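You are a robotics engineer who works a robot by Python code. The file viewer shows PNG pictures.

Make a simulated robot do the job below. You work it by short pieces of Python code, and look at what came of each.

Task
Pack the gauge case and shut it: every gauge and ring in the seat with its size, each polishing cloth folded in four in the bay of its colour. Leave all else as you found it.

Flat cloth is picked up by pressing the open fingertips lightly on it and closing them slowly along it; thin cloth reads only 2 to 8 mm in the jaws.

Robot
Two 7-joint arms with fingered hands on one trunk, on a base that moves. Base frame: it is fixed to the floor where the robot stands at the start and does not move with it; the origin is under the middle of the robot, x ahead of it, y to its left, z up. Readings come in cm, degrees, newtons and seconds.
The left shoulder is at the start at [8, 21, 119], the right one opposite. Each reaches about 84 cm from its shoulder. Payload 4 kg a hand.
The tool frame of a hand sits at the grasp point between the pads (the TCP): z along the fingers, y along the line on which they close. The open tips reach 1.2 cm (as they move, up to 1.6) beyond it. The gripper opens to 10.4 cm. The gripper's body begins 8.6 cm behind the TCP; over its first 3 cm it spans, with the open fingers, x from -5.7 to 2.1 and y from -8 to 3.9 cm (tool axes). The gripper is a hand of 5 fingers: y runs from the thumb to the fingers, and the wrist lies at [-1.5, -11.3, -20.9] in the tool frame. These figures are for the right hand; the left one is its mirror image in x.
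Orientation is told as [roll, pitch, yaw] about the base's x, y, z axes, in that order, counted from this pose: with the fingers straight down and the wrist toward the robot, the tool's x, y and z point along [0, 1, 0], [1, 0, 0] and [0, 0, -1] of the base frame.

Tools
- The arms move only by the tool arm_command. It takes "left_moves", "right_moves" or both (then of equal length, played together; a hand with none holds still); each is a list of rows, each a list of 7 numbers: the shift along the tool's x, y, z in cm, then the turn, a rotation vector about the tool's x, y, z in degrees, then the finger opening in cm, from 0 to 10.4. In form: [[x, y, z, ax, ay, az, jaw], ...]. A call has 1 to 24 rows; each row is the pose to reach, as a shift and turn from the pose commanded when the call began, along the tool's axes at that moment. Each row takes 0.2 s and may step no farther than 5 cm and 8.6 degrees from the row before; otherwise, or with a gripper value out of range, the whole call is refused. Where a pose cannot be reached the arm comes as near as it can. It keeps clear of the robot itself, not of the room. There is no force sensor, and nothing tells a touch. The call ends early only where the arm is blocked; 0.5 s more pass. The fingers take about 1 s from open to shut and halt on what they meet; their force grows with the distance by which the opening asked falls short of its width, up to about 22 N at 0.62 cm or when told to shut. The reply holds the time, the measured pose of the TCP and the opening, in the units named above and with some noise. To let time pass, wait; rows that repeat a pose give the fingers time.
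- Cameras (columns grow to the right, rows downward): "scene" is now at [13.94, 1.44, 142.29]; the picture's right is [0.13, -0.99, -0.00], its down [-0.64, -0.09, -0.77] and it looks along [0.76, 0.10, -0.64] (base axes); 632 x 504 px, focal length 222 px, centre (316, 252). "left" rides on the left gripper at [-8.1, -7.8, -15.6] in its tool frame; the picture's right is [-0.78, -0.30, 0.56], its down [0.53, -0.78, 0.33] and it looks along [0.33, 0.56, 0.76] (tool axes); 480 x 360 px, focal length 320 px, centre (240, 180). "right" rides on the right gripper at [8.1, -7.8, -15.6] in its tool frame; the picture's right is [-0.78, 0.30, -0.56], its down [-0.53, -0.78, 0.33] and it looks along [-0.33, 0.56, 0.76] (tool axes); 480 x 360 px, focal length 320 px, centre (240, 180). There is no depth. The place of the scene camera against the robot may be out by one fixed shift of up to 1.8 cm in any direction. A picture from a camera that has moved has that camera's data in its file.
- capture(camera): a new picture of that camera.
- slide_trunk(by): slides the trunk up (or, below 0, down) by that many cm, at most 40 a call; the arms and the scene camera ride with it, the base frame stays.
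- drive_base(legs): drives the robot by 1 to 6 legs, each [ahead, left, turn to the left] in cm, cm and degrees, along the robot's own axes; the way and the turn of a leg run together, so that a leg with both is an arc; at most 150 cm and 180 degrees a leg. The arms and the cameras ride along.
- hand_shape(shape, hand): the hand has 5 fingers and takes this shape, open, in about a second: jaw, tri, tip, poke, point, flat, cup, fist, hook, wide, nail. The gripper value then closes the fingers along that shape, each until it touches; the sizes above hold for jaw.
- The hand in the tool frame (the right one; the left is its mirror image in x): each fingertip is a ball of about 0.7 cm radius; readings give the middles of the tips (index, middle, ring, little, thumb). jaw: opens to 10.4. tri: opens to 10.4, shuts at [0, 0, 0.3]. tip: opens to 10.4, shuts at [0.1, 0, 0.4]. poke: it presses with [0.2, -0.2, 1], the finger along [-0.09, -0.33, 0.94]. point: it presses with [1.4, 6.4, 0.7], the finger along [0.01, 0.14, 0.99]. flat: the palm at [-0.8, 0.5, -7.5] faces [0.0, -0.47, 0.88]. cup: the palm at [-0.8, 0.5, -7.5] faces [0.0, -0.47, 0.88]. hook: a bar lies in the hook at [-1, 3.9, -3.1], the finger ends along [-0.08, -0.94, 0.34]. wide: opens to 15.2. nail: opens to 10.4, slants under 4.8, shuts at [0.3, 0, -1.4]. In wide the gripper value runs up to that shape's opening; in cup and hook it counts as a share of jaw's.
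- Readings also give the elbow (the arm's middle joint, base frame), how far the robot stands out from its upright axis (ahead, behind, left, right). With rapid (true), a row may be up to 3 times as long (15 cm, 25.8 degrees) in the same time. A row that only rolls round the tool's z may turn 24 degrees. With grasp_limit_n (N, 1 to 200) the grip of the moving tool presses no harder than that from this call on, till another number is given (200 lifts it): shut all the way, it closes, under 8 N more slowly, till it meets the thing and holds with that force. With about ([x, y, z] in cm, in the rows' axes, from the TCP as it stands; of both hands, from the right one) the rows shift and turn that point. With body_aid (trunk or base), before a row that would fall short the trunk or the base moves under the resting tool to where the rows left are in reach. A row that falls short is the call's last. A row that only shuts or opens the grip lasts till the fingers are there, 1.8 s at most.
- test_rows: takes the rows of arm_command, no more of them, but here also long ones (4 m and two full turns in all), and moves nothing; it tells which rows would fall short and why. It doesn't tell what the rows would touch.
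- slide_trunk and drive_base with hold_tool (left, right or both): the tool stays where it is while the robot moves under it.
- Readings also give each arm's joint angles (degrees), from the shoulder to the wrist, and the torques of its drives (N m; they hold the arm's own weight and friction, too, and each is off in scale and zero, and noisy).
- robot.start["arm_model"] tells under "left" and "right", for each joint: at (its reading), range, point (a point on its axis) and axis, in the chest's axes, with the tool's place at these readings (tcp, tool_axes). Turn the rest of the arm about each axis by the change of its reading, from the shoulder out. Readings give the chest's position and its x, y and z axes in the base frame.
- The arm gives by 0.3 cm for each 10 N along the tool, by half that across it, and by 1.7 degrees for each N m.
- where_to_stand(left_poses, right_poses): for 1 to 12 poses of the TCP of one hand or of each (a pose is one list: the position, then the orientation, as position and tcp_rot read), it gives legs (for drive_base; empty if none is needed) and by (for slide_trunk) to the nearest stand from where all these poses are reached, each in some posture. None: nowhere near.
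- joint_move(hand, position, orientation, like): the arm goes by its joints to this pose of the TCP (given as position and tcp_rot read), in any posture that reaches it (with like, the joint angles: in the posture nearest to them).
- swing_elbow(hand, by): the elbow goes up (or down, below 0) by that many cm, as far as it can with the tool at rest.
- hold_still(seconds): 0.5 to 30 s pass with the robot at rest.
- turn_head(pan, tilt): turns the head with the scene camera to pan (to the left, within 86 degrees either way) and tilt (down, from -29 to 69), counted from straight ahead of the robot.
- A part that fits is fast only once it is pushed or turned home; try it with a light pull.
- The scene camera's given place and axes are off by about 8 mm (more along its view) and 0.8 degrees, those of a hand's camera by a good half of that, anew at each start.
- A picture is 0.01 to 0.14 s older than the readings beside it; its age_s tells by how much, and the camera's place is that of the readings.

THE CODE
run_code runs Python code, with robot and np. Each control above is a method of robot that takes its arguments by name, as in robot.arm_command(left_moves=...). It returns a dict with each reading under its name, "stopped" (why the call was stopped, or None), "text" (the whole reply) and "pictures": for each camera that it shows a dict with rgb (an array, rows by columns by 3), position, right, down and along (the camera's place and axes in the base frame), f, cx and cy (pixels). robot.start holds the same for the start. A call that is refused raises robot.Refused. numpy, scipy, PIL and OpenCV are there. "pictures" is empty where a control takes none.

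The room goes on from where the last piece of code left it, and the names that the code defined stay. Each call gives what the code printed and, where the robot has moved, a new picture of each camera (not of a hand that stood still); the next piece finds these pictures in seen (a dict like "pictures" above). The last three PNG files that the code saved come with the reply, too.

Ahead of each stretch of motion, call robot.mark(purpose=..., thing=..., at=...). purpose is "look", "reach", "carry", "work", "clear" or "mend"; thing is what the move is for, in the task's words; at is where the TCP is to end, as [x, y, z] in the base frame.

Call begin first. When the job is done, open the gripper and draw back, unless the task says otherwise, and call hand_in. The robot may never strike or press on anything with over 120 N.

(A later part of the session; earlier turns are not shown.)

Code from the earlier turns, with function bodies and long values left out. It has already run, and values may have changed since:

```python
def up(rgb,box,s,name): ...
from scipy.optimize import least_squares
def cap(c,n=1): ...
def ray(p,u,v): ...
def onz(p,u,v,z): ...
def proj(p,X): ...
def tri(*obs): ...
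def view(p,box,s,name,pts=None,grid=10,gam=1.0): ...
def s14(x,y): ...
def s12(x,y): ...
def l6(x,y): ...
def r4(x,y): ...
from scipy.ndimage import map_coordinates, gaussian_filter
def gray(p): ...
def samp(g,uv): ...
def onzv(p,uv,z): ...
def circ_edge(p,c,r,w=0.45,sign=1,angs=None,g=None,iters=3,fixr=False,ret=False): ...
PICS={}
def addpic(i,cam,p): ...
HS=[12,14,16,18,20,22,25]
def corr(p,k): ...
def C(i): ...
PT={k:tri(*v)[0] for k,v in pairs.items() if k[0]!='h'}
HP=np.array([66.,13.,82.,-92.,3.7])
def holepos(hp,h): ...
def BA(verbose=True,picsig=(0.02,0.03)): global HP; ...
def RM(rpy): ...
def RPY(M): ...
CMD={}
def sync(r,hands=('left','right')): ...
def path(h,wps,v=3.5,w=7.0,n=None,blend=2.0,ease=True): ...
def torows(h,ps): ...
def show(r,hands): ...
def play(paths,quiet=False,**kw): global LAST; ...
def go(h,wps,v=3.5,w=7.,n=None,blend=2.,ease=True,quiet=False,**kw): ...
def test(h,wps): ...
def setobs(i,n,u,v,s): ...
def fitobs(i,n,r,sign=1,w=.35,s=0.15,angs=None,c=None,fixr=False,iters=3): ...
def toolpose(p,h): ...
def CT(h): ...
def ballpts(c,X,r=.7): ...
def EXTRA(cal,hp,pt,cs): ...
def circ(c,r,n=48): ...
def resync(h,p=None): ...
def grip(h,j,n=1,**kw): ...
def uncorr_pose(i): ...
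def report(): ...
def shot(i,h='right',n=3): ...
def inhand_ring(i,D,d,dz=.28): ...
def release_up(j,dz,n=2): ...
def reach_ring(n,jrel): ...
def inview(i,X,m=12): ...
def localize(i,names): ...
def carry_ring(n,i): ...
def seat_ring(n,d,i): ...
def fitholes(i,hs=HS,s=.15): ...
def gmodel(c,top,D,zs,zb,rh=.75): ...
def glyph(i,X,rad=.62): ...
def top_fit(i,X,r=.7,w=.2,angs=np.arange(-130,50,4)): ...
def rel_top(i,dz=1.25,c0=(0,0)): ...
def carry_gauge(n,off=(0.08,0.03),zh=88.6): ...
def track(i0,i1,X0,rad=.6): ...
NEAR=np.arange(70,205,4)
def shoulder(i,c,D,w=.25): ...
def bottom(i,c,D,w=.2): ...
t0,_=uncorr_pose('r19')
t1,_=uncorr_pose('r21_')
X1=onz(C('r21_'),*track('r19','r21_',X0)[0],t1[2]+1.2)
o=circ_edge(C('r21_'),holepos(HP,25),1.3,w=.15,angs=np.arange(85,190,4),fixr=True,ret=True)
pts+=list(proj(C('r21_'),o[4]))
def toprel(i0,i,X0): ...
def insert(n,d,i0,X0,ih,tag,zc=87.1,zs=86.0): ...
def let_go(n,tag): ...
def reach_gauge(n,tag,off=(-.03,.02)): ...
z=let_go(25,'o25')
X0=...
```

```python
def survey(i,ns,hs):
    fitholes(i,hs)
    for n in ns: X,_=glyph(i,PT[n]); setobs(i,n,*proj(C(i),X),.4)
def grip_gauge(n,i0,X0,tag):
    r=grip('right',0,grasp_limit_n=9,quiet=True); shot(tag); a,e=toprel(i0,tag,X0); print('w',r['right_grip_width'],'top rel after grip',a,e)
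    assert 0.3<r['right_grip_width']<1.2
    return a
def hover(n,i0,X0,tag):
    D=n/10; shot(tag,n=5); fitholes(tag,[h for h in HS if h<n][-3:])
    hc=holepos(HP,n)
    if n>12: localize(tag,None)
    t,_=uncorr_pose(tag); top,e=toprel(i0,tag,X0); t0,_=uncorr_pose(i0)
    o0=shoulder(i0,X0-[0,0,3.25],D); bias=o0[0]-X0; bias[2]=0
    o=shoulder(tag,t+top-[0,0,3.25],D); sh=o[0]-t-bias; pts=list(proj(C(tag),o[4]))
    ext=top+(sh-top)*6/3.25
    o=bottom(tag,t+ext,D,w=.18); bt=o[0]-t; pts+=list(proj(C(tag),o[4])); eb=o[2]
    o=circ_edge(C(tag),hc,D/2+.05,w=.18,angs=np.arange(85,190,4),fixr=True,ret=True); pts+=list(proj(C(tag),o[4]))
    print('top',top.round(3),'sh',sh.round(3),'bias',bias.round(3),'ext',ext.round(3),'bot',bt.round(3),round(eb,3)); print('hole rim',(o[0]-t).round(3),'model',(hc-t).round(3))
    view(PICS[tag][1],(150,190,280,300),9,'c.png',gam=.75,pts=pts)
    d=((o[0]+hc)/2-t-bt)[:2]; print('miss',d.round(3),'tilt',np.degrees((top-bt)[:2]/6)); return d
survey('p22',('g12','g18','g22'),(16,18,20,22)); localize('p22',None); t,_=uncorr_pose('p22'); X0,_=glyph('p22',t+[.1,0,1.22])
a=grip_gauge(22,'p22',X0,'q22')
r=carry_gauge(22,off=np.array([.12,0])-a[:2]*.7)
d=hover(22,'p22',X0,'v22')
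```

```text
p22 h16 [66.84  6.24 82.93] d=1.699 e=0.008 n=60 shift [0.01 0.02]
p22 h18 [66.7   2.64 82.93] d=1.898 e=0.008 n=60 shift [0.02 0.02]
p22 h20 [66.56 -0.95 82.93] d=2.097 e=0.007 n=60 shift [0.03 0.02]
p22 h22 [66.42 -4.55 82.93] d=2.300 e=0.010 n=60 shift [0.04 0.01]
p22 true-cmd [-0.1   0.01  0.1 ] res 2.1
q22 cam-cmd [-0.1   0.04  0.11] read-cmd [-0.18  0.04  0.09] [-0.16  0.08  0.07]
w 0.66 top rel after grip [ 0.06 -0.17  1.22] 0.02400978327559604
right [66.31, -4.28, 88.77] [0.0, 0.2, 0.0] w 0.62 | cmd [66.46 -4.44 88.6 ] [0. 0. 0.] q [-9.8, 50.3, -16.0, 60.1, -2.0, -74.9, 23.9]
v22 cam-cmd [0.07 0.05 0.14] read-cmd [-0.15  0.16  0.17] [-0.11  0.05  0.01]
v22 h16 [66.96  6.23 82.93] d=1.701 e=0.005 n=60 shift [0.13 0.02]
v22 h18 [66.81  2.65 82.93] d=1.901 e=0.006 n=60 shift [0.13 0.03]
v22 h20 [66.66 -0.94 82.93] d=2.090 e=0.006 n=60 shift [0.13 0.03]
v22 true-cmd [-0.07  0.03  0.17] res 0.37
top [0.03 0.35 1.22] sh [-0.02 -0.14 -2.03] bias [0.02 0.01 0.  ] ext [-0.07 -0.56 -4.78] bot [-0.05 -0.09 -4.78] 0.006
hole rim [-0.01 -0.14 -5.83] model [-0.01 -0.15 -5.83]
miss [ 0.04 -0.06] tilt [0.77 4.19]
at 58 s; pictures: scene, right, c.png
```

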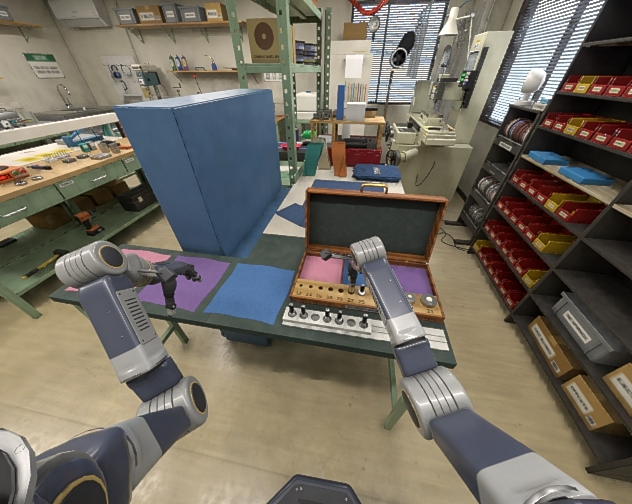

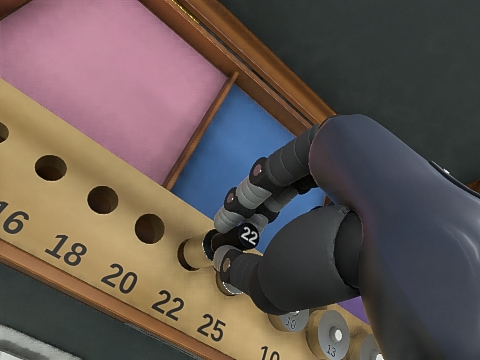

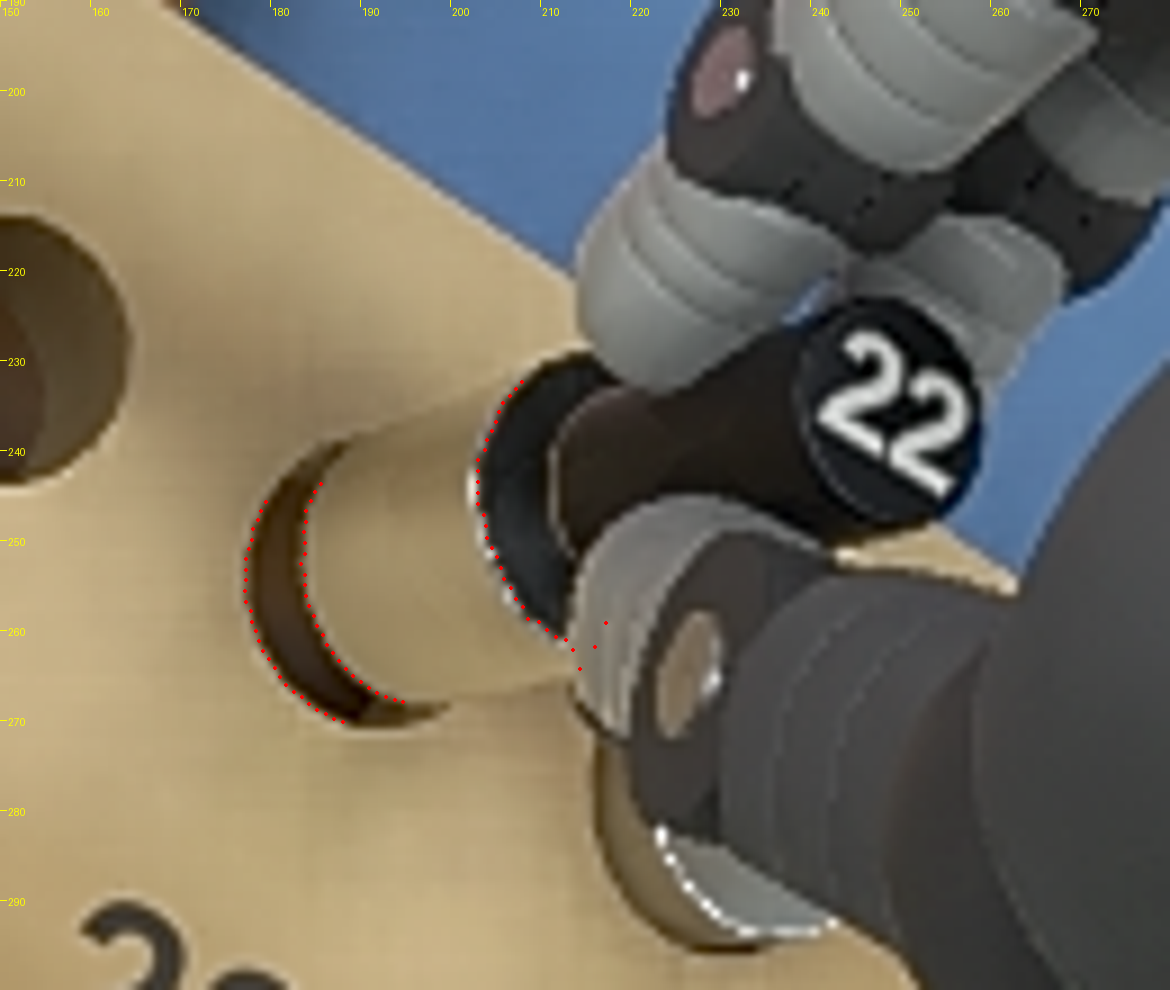

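```python
def track(i0,i1,X0,rad=.62):
    p0=C(i0); g0=gaussian_filter(gray(p0),.6); g1=gaussian_filter(gray(C(i1)),.6)
    from scipy.ndimage import spline_filter
    g1f=spline_filter(g1,3)
    sm=lambda uv: map_coordinates(g1f,[uv[...,1]-.5,uv[...,0]-.5],order=3,mode='nearest',prefilter=False)
    t=np.linspace(-rad,rad,31); gx,gy=np.meshgrid(t,t); m=gx**2+gy**2<rad**2
    uv=proj(p0,X0+np.stack([gx[m],gy[m],0*gx[m]],-1)); T=samp(g0,uv); T=(T-T.mean())/T.std(); c=proj(p0,X0); d=uv-c
    def f(q):
        a=q[2]; dd=d*np.cos(a)+np.sin(a)*np.stack([-d[:,1],d[:,0]],1)
        I=sm(c+dd+q[:2]); return (I-I.mean())/I.std()-T
    best=min(((np.mean(f(np.array([a,b,w]))**2),a,b,w) for a in range(-9,10) for b in range(-9,10) for w in(-.15,0,.15)))
    s=least_squares(f,np.array(best[1:],float),jac='3-point',x_scale=[1,1,.1])
    return c+s.x[:2],np.mean(s.fun**2)
print(toprel('p22','q22',X0))
d=hover(22,'p22',X0,'v22')
```

```text
(array([ 0.06, -0.17,  1.22]), np.float64(0.010145922207066069))
v22 cam-cmd [0.07 0.05 0.14] read-cmd [-0.15  0.16  0.17] [-0.11  0.05  0.01]
v22 h16 [66.96  6.23 82.93] d=1.701 e=0.005 n=60 shift [0.13 0.02]
v22 h18 [66.81  2.65 82.93] d=1.901 e=0.006 n=60 shift [0.13 0.03]
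v22 h20 [66.66 -0.94 82.93] d=2.090 e=0.006 n=60 shift [0.13 0.03]
v22 true-cmd [-0.07  0.03  0.17] res 0.37
top [ 0.04 -0.18  1.22] sh [-0.03 -0.14 -2.03] bias [0.02 0.01 0.  ] ext [-0.08 -0.11 -4.78] bot [-0.05 -0.09 -4.78] 0.006
hole rim [-0.01 -0.14 -5.83] model [-0.01 -0.15 -5.83]
miss [ 0.04 -0.06] tilt [ 0.8  -0.85]
at 58 s; pictures: c.png
```

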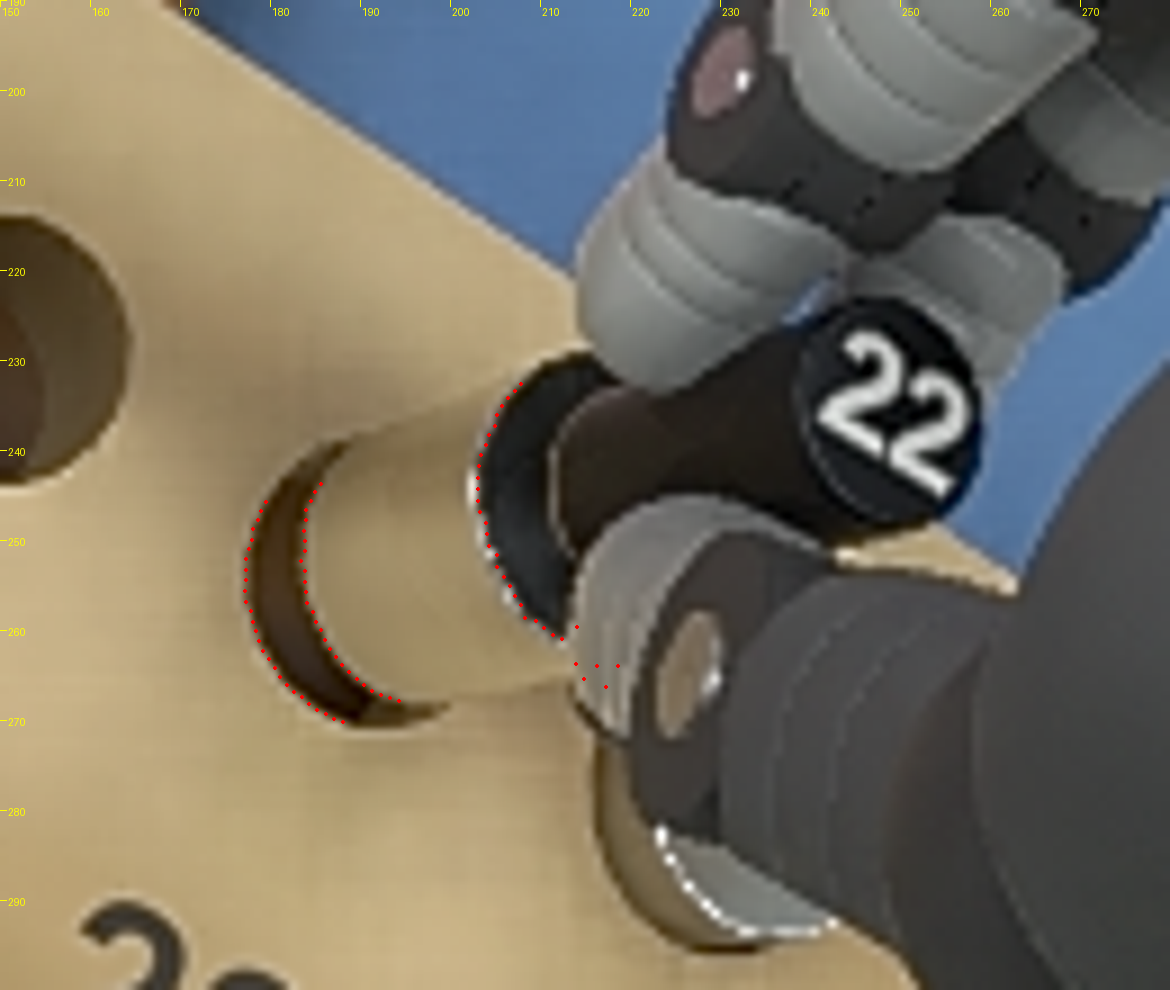

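```python
ok=insert(22,d*.85,'p22',X0,'v22','i22',zs=85.88); print(ok)
if ok:
    z=let_go(22,'o22')
    if z<87.6: X0,rel=reach_gauge(20,'p20',off=(0.0,0.08))
```

```text
right [66.33, -4.48, 87.16] [0.0, 0.2, 0.0] w 0.62 | cmd [66.49 -4.49 87.1 ] [0. 0. 0.] q [-9.7, 49.0, -16.1, 59.3, -2.3, -72.8, 24.2]
i22a cam-cmd [-0.16  0.04  0.05] read-cmd [-0.16  0.01  0.06] [-0.09  0.07 -0.01]
top moved [-0. -0.  0.] 0.015691016952567943
right [66.35, -4.4, 86.07] [0.0, 0.2, 0.0] w 0.62 | cmd [66.49 -4.49 85.88] [0. 0. 0.] q [-9.7, 48.1, -16.2, 58.3, -2.6, -70.9, 24.5]
i22b cam-cmd [-0.23  0.07  0.05] read-cmd [-0.14  0.09  0.19] [-0.07  0.15  0.01]
top moved [ 0.   -0.02  0.  ] 0.018820783620459473
True
o22 cam-cmd [-0.17  0.03  0.12] read-cmd [-0.19  0.15  0.09] [-0.1   0.07 -0.06]
o22 h18 [66.61  2.62 82.93] d=1.902 e=0.004 n=60 shift [-0.07 -0.  ]
o22 h20 [66.45 -0.96 82.93] d=2.096 e=0.006 n=60 shift [-0.08  0.01]
o22 true-cmd [-0.1   0.03  0.15] res 0.52
seated top [66.36 -4.58 87.3 ] off [-0.02 -0.02]
right [55.2, 14.24, 85.63] [-0.1, 0.1, 0.0] w 3.28 | cmd [55.44 14.25 85.5 ] [0. 0. 0.] q [-32.9, 48.4, -21.4, 57.9, -12.3, -79.9, 50.5]
p20 cam-cmd [-0.06  0.08 -0.05] read-cmd [-0.24 -0.01  0.13] [-0.17  0.1   0.02]
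top rel [ 0.16 -0.1   1.22]
at 66 s; pictures: scene, right, a.png, b.png, c.png
```

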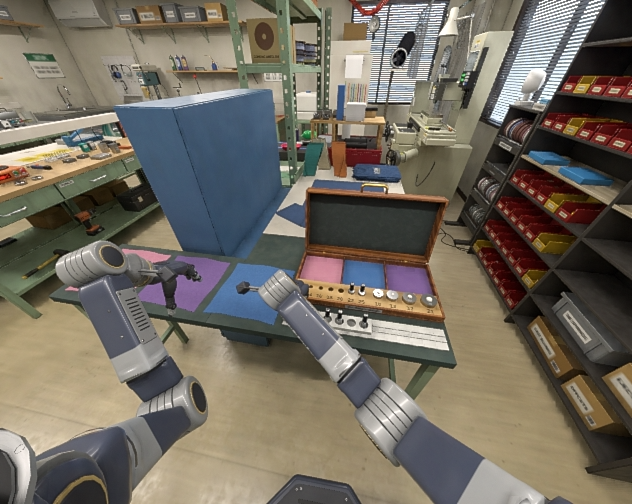

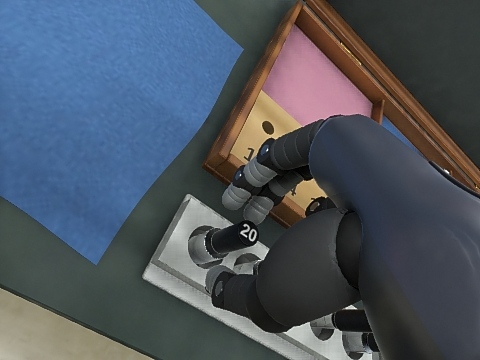

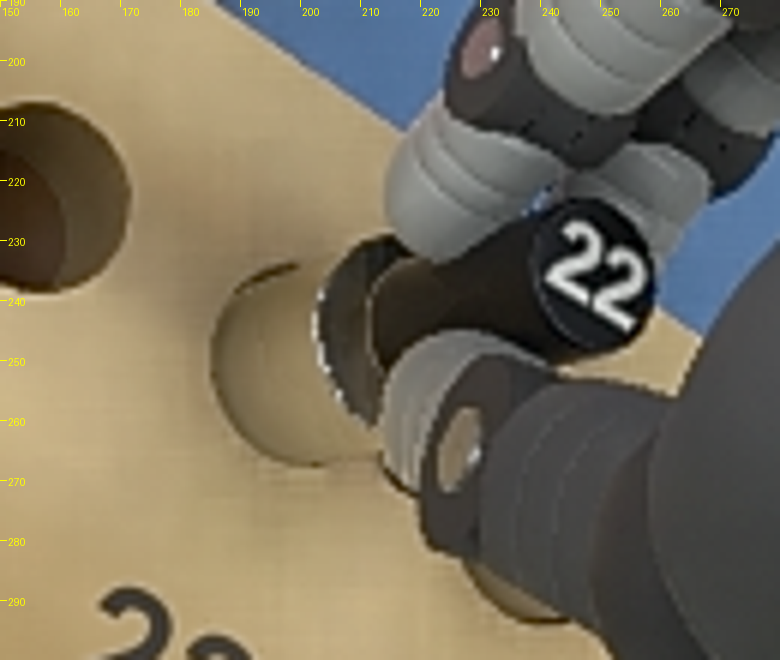

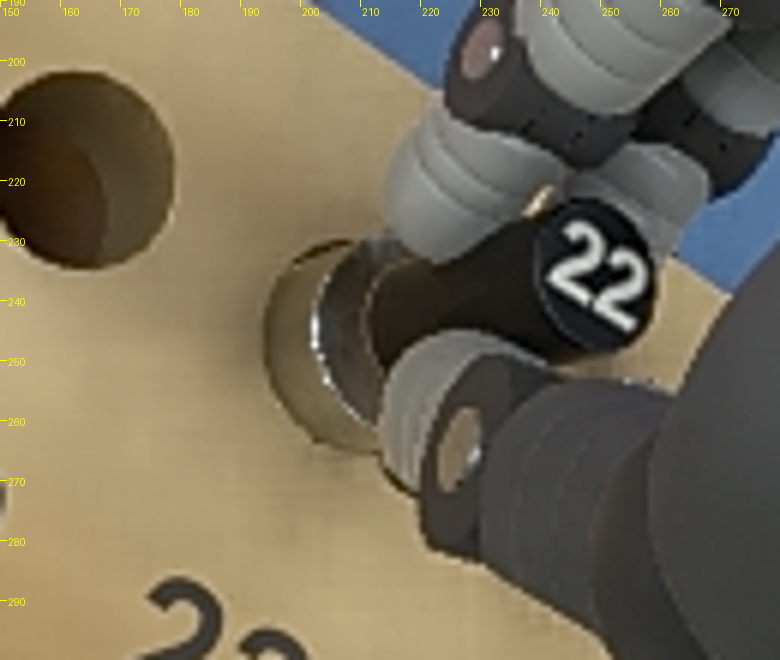

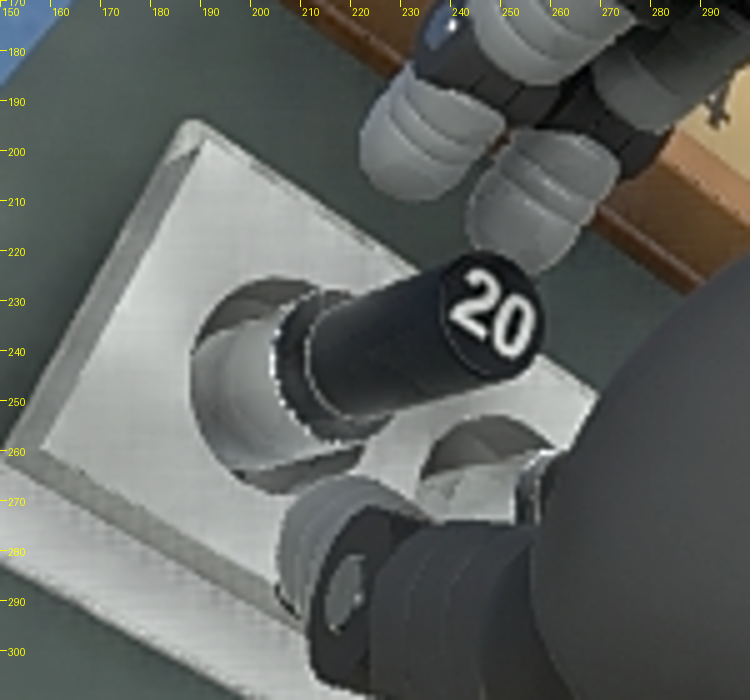

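```python
def carry_gauge(n,off=(0.08,0.03),zh=88.5):
    g=CMD['right'][0].copy(); h=holepos(HP,n); x,y=h[:2]+off
    robot.mark(purpose='carry',thing='gauge %d'%n,at=[x,y,85.9])
    mid=np.array([g[0]+4.5,g[1]+np.clip((y-g[1])*.12,-1,1),89.8])
    last=[x-3.2,y-.5,89.7] if y>g[1] else [x-1,y+np.clip((g[1]-y)*.15,0,1.5),89.6]
    return go('right',[([g[0],g[1],89.4],None,0),(mid,None,0),(last,None,0),([x,y,zh],None,0)],v=2.6,blend=1.3)
setobs('p20','blueFR',243.5,49,1.);setobs('p20','blueNR',97,265.5,1.);setobs('p20','rackFLtop',150+204/5,170+134/5,.6);setobs('p20','rackNLtop',150+40/5,170+447/5,.6)
survey('p20',('g20',),(12,)); localize('p20',None); t,_=uncorr_pose('p20'); X0,_=glyph('p20',t+[.1,-.05,1.22])
a=grip_gauge(20,'p20',X0,'q20')
r=carry_gauge(20,off=np.array([.12,-.03])-a[:2]*.7)
d=hover(20,'p20',X0,'v20')
```

```text
p20 h12 [67.04 13.53 82.93] d=1.284 e=0.007 n=60 shift [-0.09  0.14]
p20 true-cmd [-0.1   0.01  0.06] res 12.37
q20 cam-cmd [-0.08  0.07 -0.05] read-cmd [-0.26 -0.01  0.12] [-0.16  0.11  0.04]
w 0.71 top rel after grip [-0.01 -0.12  1.22] 0.01049201871796739
right [66.4, -1.0, 88.6] [0.0, 0.2, 0.0] w 0.77 | cmd [66.66 -0.92 88.5 ] [0. 0. 0.] q [-13.7, 52.6, -16.7, 55.6, -3.3, -73.6, 28.0]
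v20 cam-cmd [-0.13 -0.11 -0.01] read-cmd [-0.26 -0.08  0.1 ] [-0.18  0.11 -0.04]
v20 h14 [66.96  9.74 82.93] d=1.492 e=0.005 n=60 shift [-0.02 -0.07]
v20 h16 [66.81  6.17 82.93] d=1.694 e=0.004 n=60 shift [-0.03 -0.04]
v20 h18 [66.66  2.59 82.93] d=1.890 e=0.006 n=60 shift [-0.03 -0.03]
v20 true-cmd [-0.14 -0.06  0.08] res 0.56
top [ 0.04 -0.14  1.22] sh [-0.03 -0.09 -2.03] bias [-0.01  0.01  0.  ] ext [-0.09 -0.05 -4.78] bot [-0.1  -0.04 -4.78] 0.005
hole rim [ 0.01  0.02 -5.65] model [ 0.01  0.01 -5.65]
miss [0.12 0.04] tilt [ 1.37 -1.01]
at 70 s; pictures: scene, right, c.png
```

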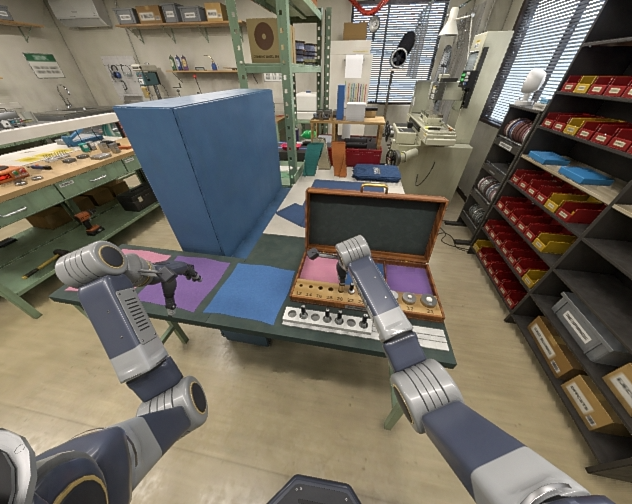

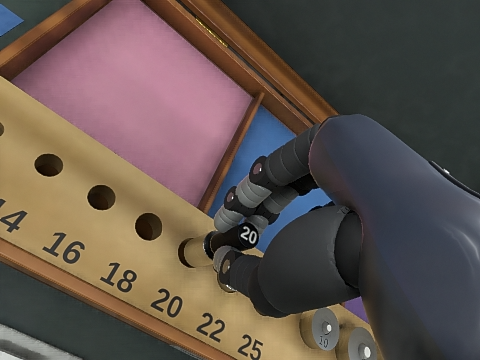

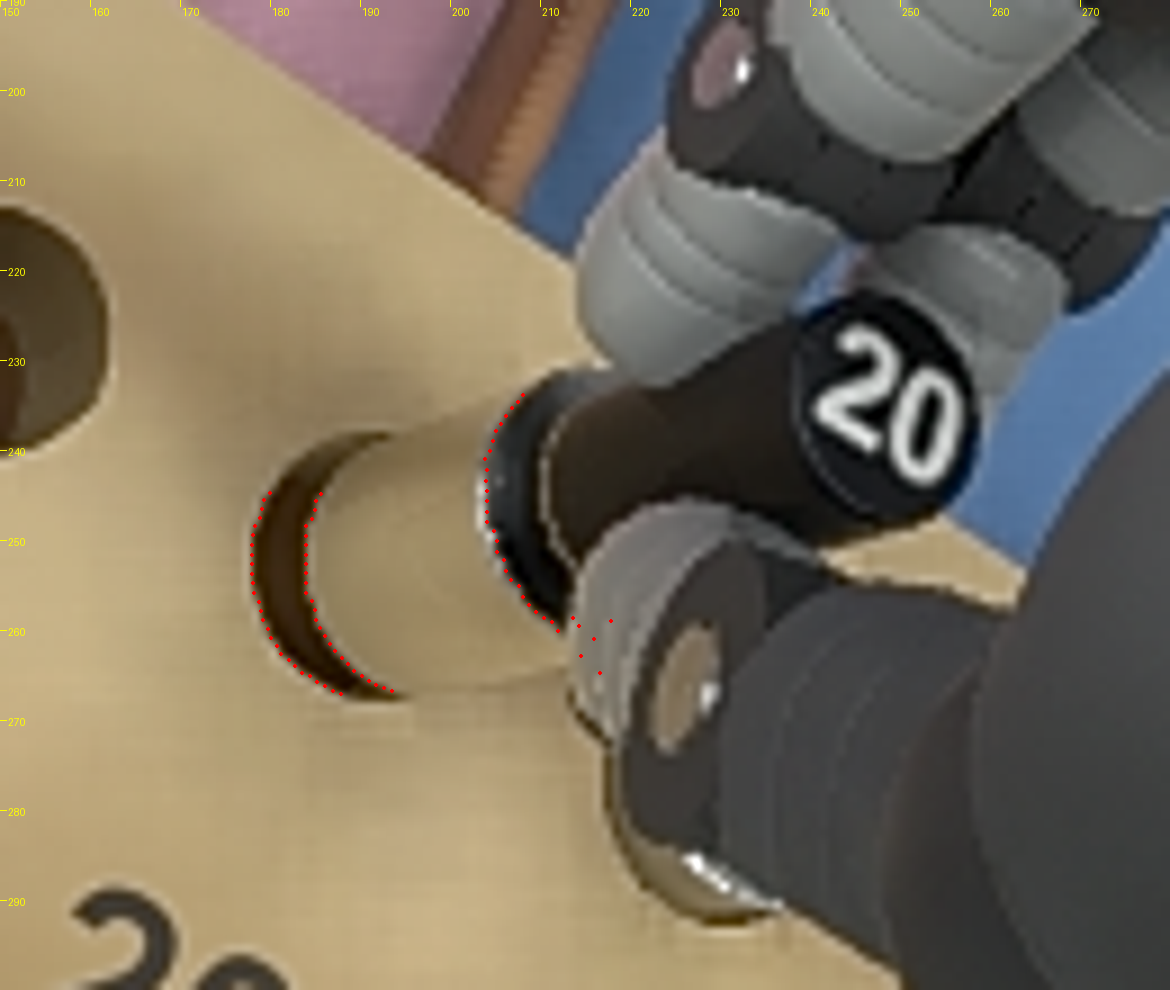

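```python
ok=insert(20,np.array([.10,.05]),'p20',X0,'v20','i20',zs=85.9); print(ok)
if ok:
    z=let_go(20,'o20')
    if z<87.6: X0,rel=reach_gauge(18,'p18',off=(0.04,0.08))
```

```text
right [66.53, -0.72, 87.23] [-0.1, 0.1, 0.0] w 0.77 | cmd [66.76 -0.87 87.1 ] [0. 0. 0.] q [-13.9, 51.8, -16.9, 54.4, -3.7, -71.7, 28.6]
i20a cam-cmd [-0.14  0.1   0.1 ] read-cmd [-0.23  0.15  0.13] [-0.2  -0.    0.04]
top moved [-0.  0.  0.] 0.012904112652991573
right [66.62, -0.8, 85.94] [0.0, 0.1, 0.0] w 0.77 | cmd [66.76 -0.87 85.9 ] [0. 0. 0.] q [-13.9, 51.1, -16.9, 53.1, -3.9, -69.7, 28.9]
i20b cam-cmd [-0.09  0.03  0.15] read-cmd [-0.14  0.07  0.04] [-0.07  0.11 -0.04]
top moved [ 0.01 -0.01 -0.  ] 0.014684296981628044
True
o20 cam-cmd [-0.09  0.02  0.19] read-cmd [-0.15  0.06  0.09] [-0.08  0.09 -0.05]
o20 h16 [66.86  6.28 82.93] d=1.706 e=0.006 n=60 shift [0.02 0.06]
o20 h18 [66.7   2.68 82.93] d=1.903 e=0.006 n=60 shift [0.02 0.06]
o20 true-cmd [-0.1  -0.04  0.17] res 0.4
seated top [66.52 -0.98 87.19] off [-0.01 -0.01]
right [54.61, -0.84, 85.65] [-0.1, 0.2, 0.0] w 3.46 | cmd [54.89 -0.93 85.5 ] [0. 0. 0.] q [-14.2, 31.4, -19.5, 84.9, -9.6, -83.4, 32.3]
p18 cam-cmd [-0.22  0.01  0.09] read-cmd [-0.28  0.09  0.15] [-0.14  0.06  0.02]
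top rel [ 0.1  -0.09  1.22]
at 77 s; pictures: scene, right, a.png, b.png, c.png
```

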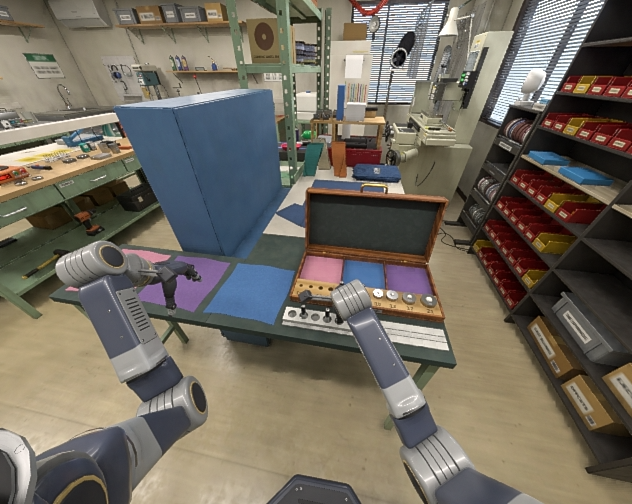

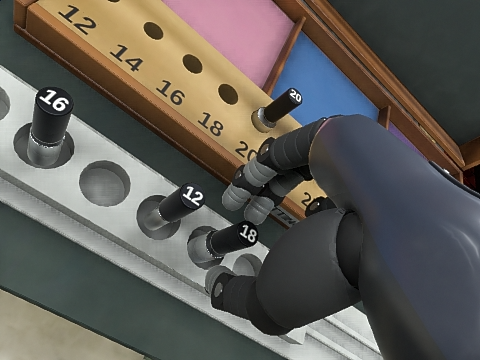

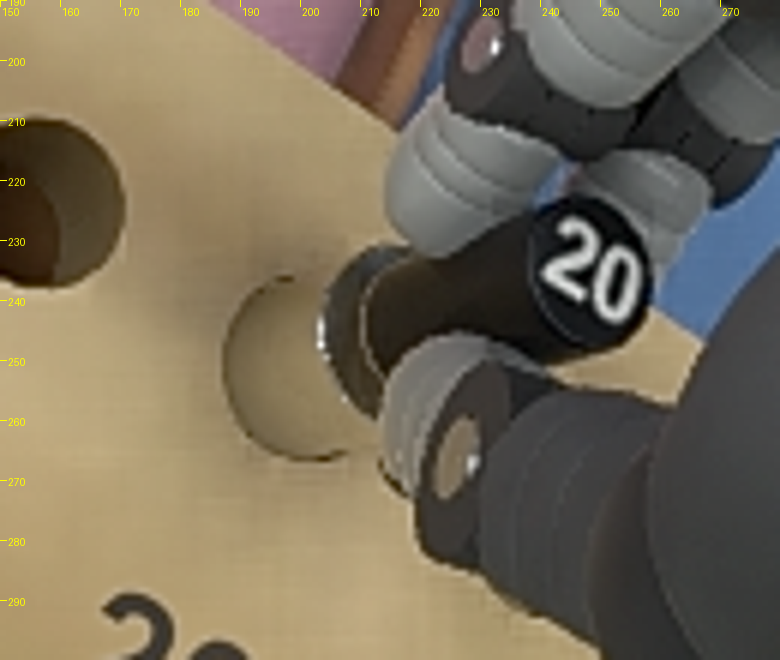

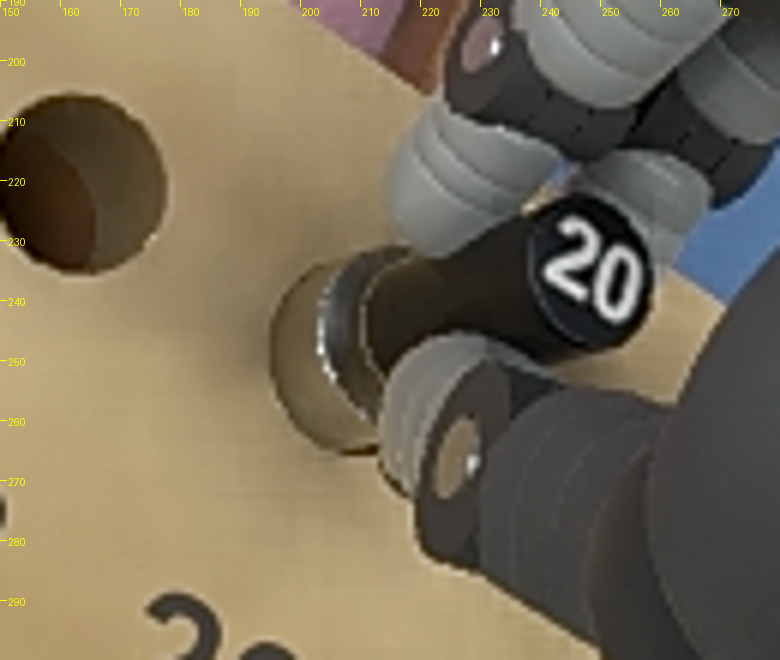

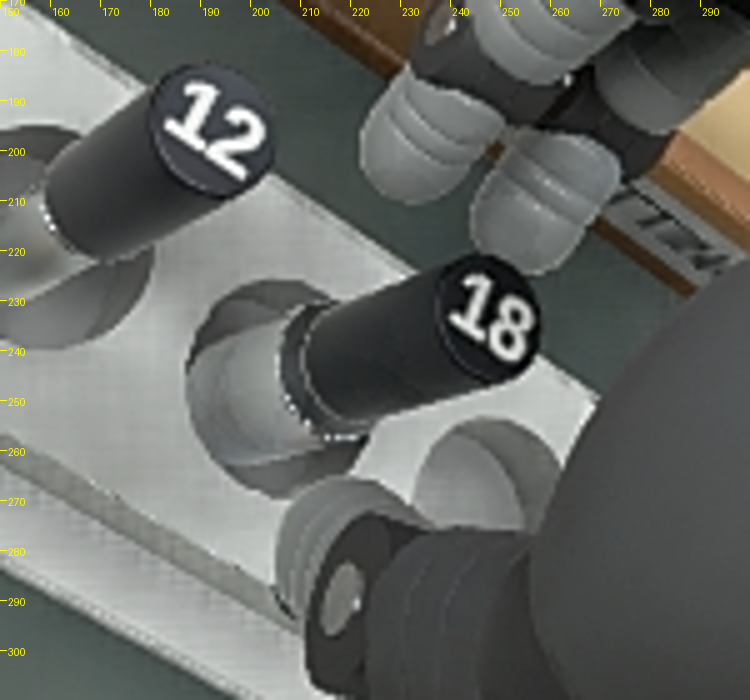

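```python
survey('p18',('g12','g16','g18'),(14,16,18)); localize('p18',None); t,_=uncorr_pose('p18'); X0,_=glyph('p18',t+[.1,-.05,1.22])
a=grip_gauge(18,'p18',X0,'q18')
r=carry_gauge(18,off=np.array([.18,-.03])-a[:2]*.5)
d=hover(18,'p18',X0,'v18')
```

```text
p18 h14 [66.95  9.85 82.93] d=1.506 e=0.006 n=60 shift [-0.03  0.04]
p18 h16 [66.8   6.24 82.93] d=1.702 e=0.009 n=60 shift [-0.03  0.03]
p18 h18 [66.66  2.64 82.93] d=1.905 e=0.007 n=60 shift [-0.02  0.02]
p18 true-cmd [-0.14 -0.02  0.06] res 2.15
q18 cam-cmd [-0.21  0.01  0.09] read-cmd [-0.28  0.09  0.15] [-0.14  0.03  0.04]
w 0.62 top rel after grip [ 0.01 -0.01  1.22] 0.0098255560201499
right [66.5, 2.65, 88.57] [0.0, 0.1, 0.0] w 0.6 | cmd [66.86  2.6  88.5 ] [0. 0. 0.] q [-17.7, 56.1, -17.7, 49.7, -4.2, -72.2, 32.2]
v18 cam-cmd [-0.06  0.09  0.18] read-cmd [-0.36  0.05  0.07] [-0.06  0.06  0.14]
v18 h12 [67.19 13.49 82.93] d=1.310 e=0.006 n=60 shift [0.06 0.09]
v18 h14 [67.04  9.89 82.93] d=1.509 e=0.005 n=60 shift [0.06 0.09]
v18 h16 [66.9   6.3  82.93] d=1.701 e=0.005 n=60 shift [0.07 0.08]
v18 true-cmd [-0.11  0.01  0.15] res 0.47
top [-0.01 -0.01  1.22] sh [-0.1  -0.02 -2.03] bias [0.03 0.03 0.  ] ext [-0.18 -0.03 -4.78] bot [-0.09  0.01 -4.78] 0.005
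hole rim [-0.05  0.03 -5.72] model [-0.06  0.02 -5.72]
miss [0.04 0.01] tilt [ 0.77 -0.17]
at 81 s; pictures: scene, right, c.png
```

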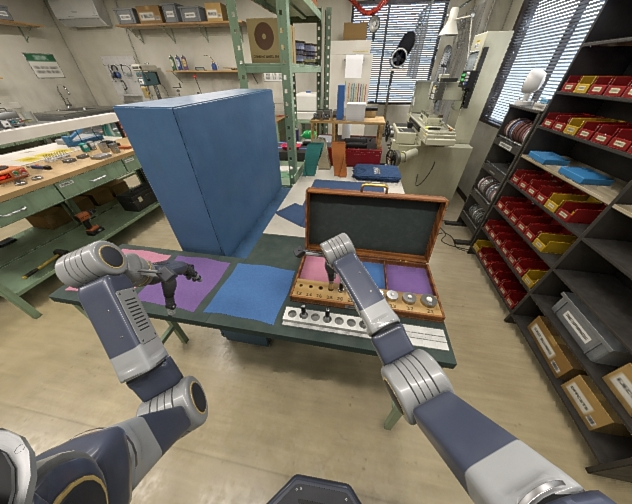

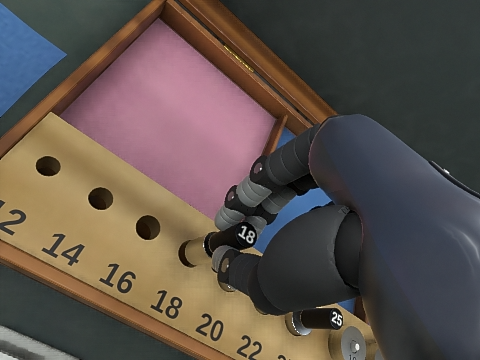

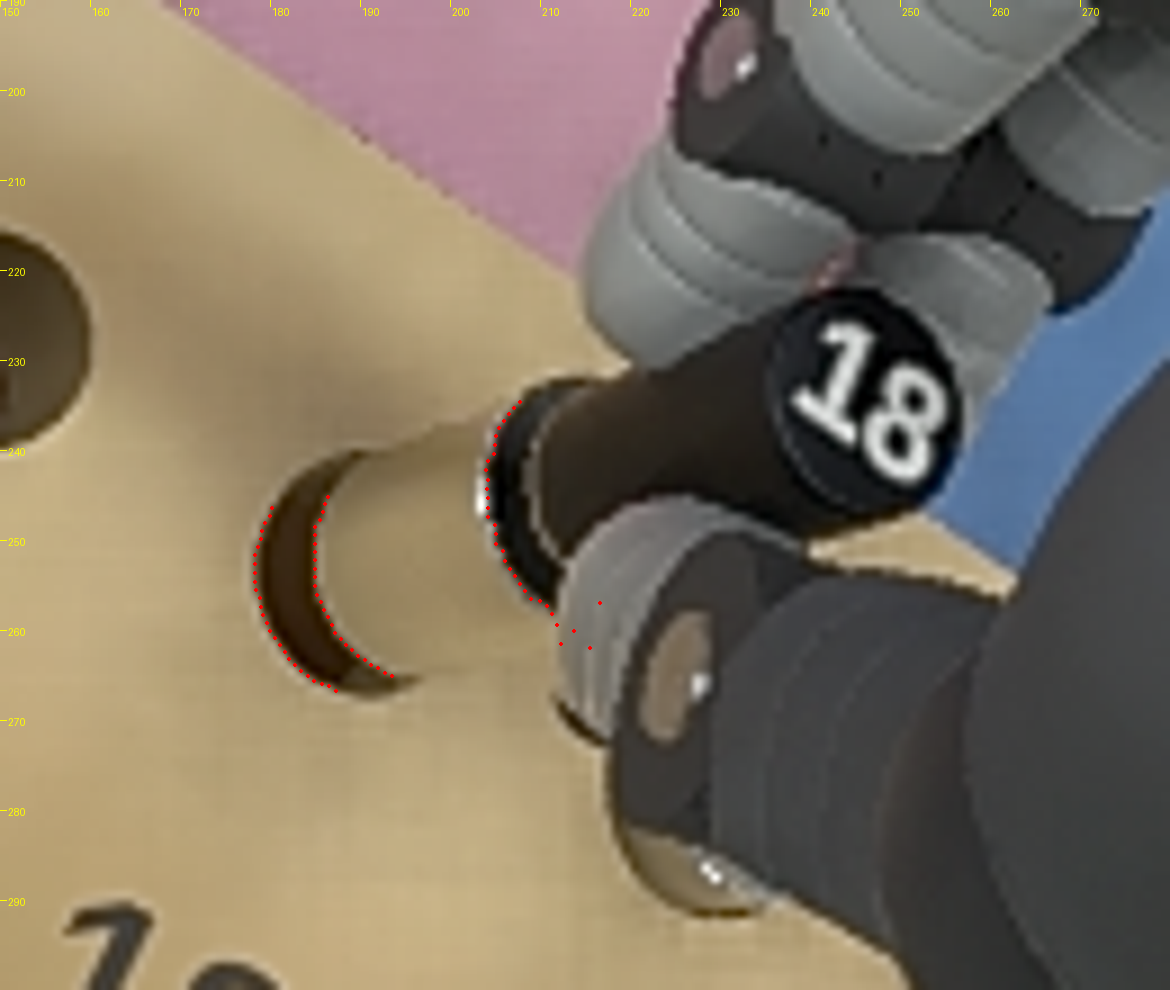

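```python
ok=insert(18,d*.85,'p18',X0,'v18','i18',zs=85.9); print(ok)
if ok:
    z=let_go(18,'o18')
    if z<87.6:
        X0,rel=reach_gauge(16,'p16',off=(0.06,0.06))
        if np.linalg.norm(rel[:2]-[.07,-.06])<.2:
            survey('p16',('g16',),(12,14)); localize('p16',None); t,_=uncorr_pose('p16'); X0,_=glyph('p16',t+[.1,-.05,1.22])
            a=grip_gauge(16,'p16',X0,'q16')
            r=carry_gauge(16,off=np.array([.2,-.02])-a[:2]*.5)
            d=hover(16,'p16',X0,'v16')
```

```text
right [66.8, 2.69, 87.16] [-0.1, 0.1, 0.0] w 0.49 | cmd [66.88  2.61 87.1 ] [0. 0. 0.] q [-17.8, 55.1, -17.8, 48.4, -4.6, -70.1, 32.7]
i18a cam-cmd [-0.08 -0.03 -0.04] read-cmd [-0.08  0.08  0.06] [-0.13  0.05 -0.05]
top moved [-0.    0.03  0.  ] 0.006816079231431817
right [66.7, 2.66, 86.03] [-0.1, 0.1, 0.0] w 0.46 | cmd [66.88  2.61 85.9 ] [0. 0. 0.] q [-17.8, 54.4, -17.9, 47.6, -4.9, -68.5, 33.1]
i18b cam-cmd [-0.15 -0.    0.15] read-cmd [-0.18  0.05  0.13] [-0.04  0.01 -0.1 ]
top moved [-0.01  0.01  0.  ] 0.007945055730077146
True
o18 cam-cmd [-0.09  0.11  0.16] read-cmd [-0.25  0.09  0.12] [-0.08  0.01 -0.08]
o18 h14 [67.    9.9  82.93] d=1.508 e=0.004 n=60 shift [0.02 0.09]
o18 h16 [66.84  6.31 82.93] d=1.705 e=0.005 n=60 shift [0.01 0.09]
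o18 true-cmd [-0.1   0.02  0.16] res 0.42
seated top [66.66  2.6  87.16] off [-0.02 -0.02]
right [55.16, 10.66, 85.6] [0.0, 0.1, 0.0] w 3.19 | cmd [55.35 10.43 85.5 ] [0. 0. 0.] q [-28.1, 43.7, -21.5, 66.1, -11.8, -81.7, 46.5]
p16 cam-cmd [-0.07  0.2   0.03] read-cmd [-0.19  0.23  0.1 ] [-0.17  0.03  0.03]
top rel [ 0.06 -0.13  1.22]
p16 h12 [67.11 13.55 82.93] d=1.295 e=0.007 n=60 shift [-0.02  0.16]
p16 h14 [66.97  9.97 82.93] d=1.489 e=0.009 n=60 shift [-0.01  0.16]
p16 true-cmd [ 0.11  0.01 -0.12] res 9.66
q16 cam-cmd [-0.08  0.19  0.01] read-cmd [-0.19  0.22  0.08] [-0.16  0.05  0.03]
w 0.51 top rel after grip [-0.07 -0.2   1.22] 0.006873282811440367
right [67.07, 6.35, 88.54] [0.0, 0.2, 0.0] w 0.52 | cmd [67.06  6.29 88.5 ] [0. 0. 0.] q [-22.0, 60.3, -18.5, 41.6, -4.9, -69.6, 36.4]
v16 cam-cmd [-0.06  0.04  0.07] read-cmd [0.01 0.06 0.04] [-0.11  0.06 -0.04]
v16 h12 [67.12 13.41 82.93] d=1.308 e=0.005 n=60 shift [-0.01  0.02]
v16 h14 [66.97  9.83 82.93] d=1.506 e=0.005 n=60 shift [-0.01  0.03]
v16 true-cmd [-0.06  0.02  0.09] res 0.2
top [-0.04 -0.21  1.22] sh [-0.07 -0.2  -2.03] bias [0.02 0.03 0.  ] ext [-0.09 -0.19 -4.78] bot [-0.03 -0.18 -4.78] 0.005
hole rim [-0.18 -0.1  -5.66] model [-0.17 -0.1  -5.66]
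miss [-0.14  0.07] tilt [-0.1  -0.35]
at 92 s; pictures: scene, right, a.png, b.png, c.png
```

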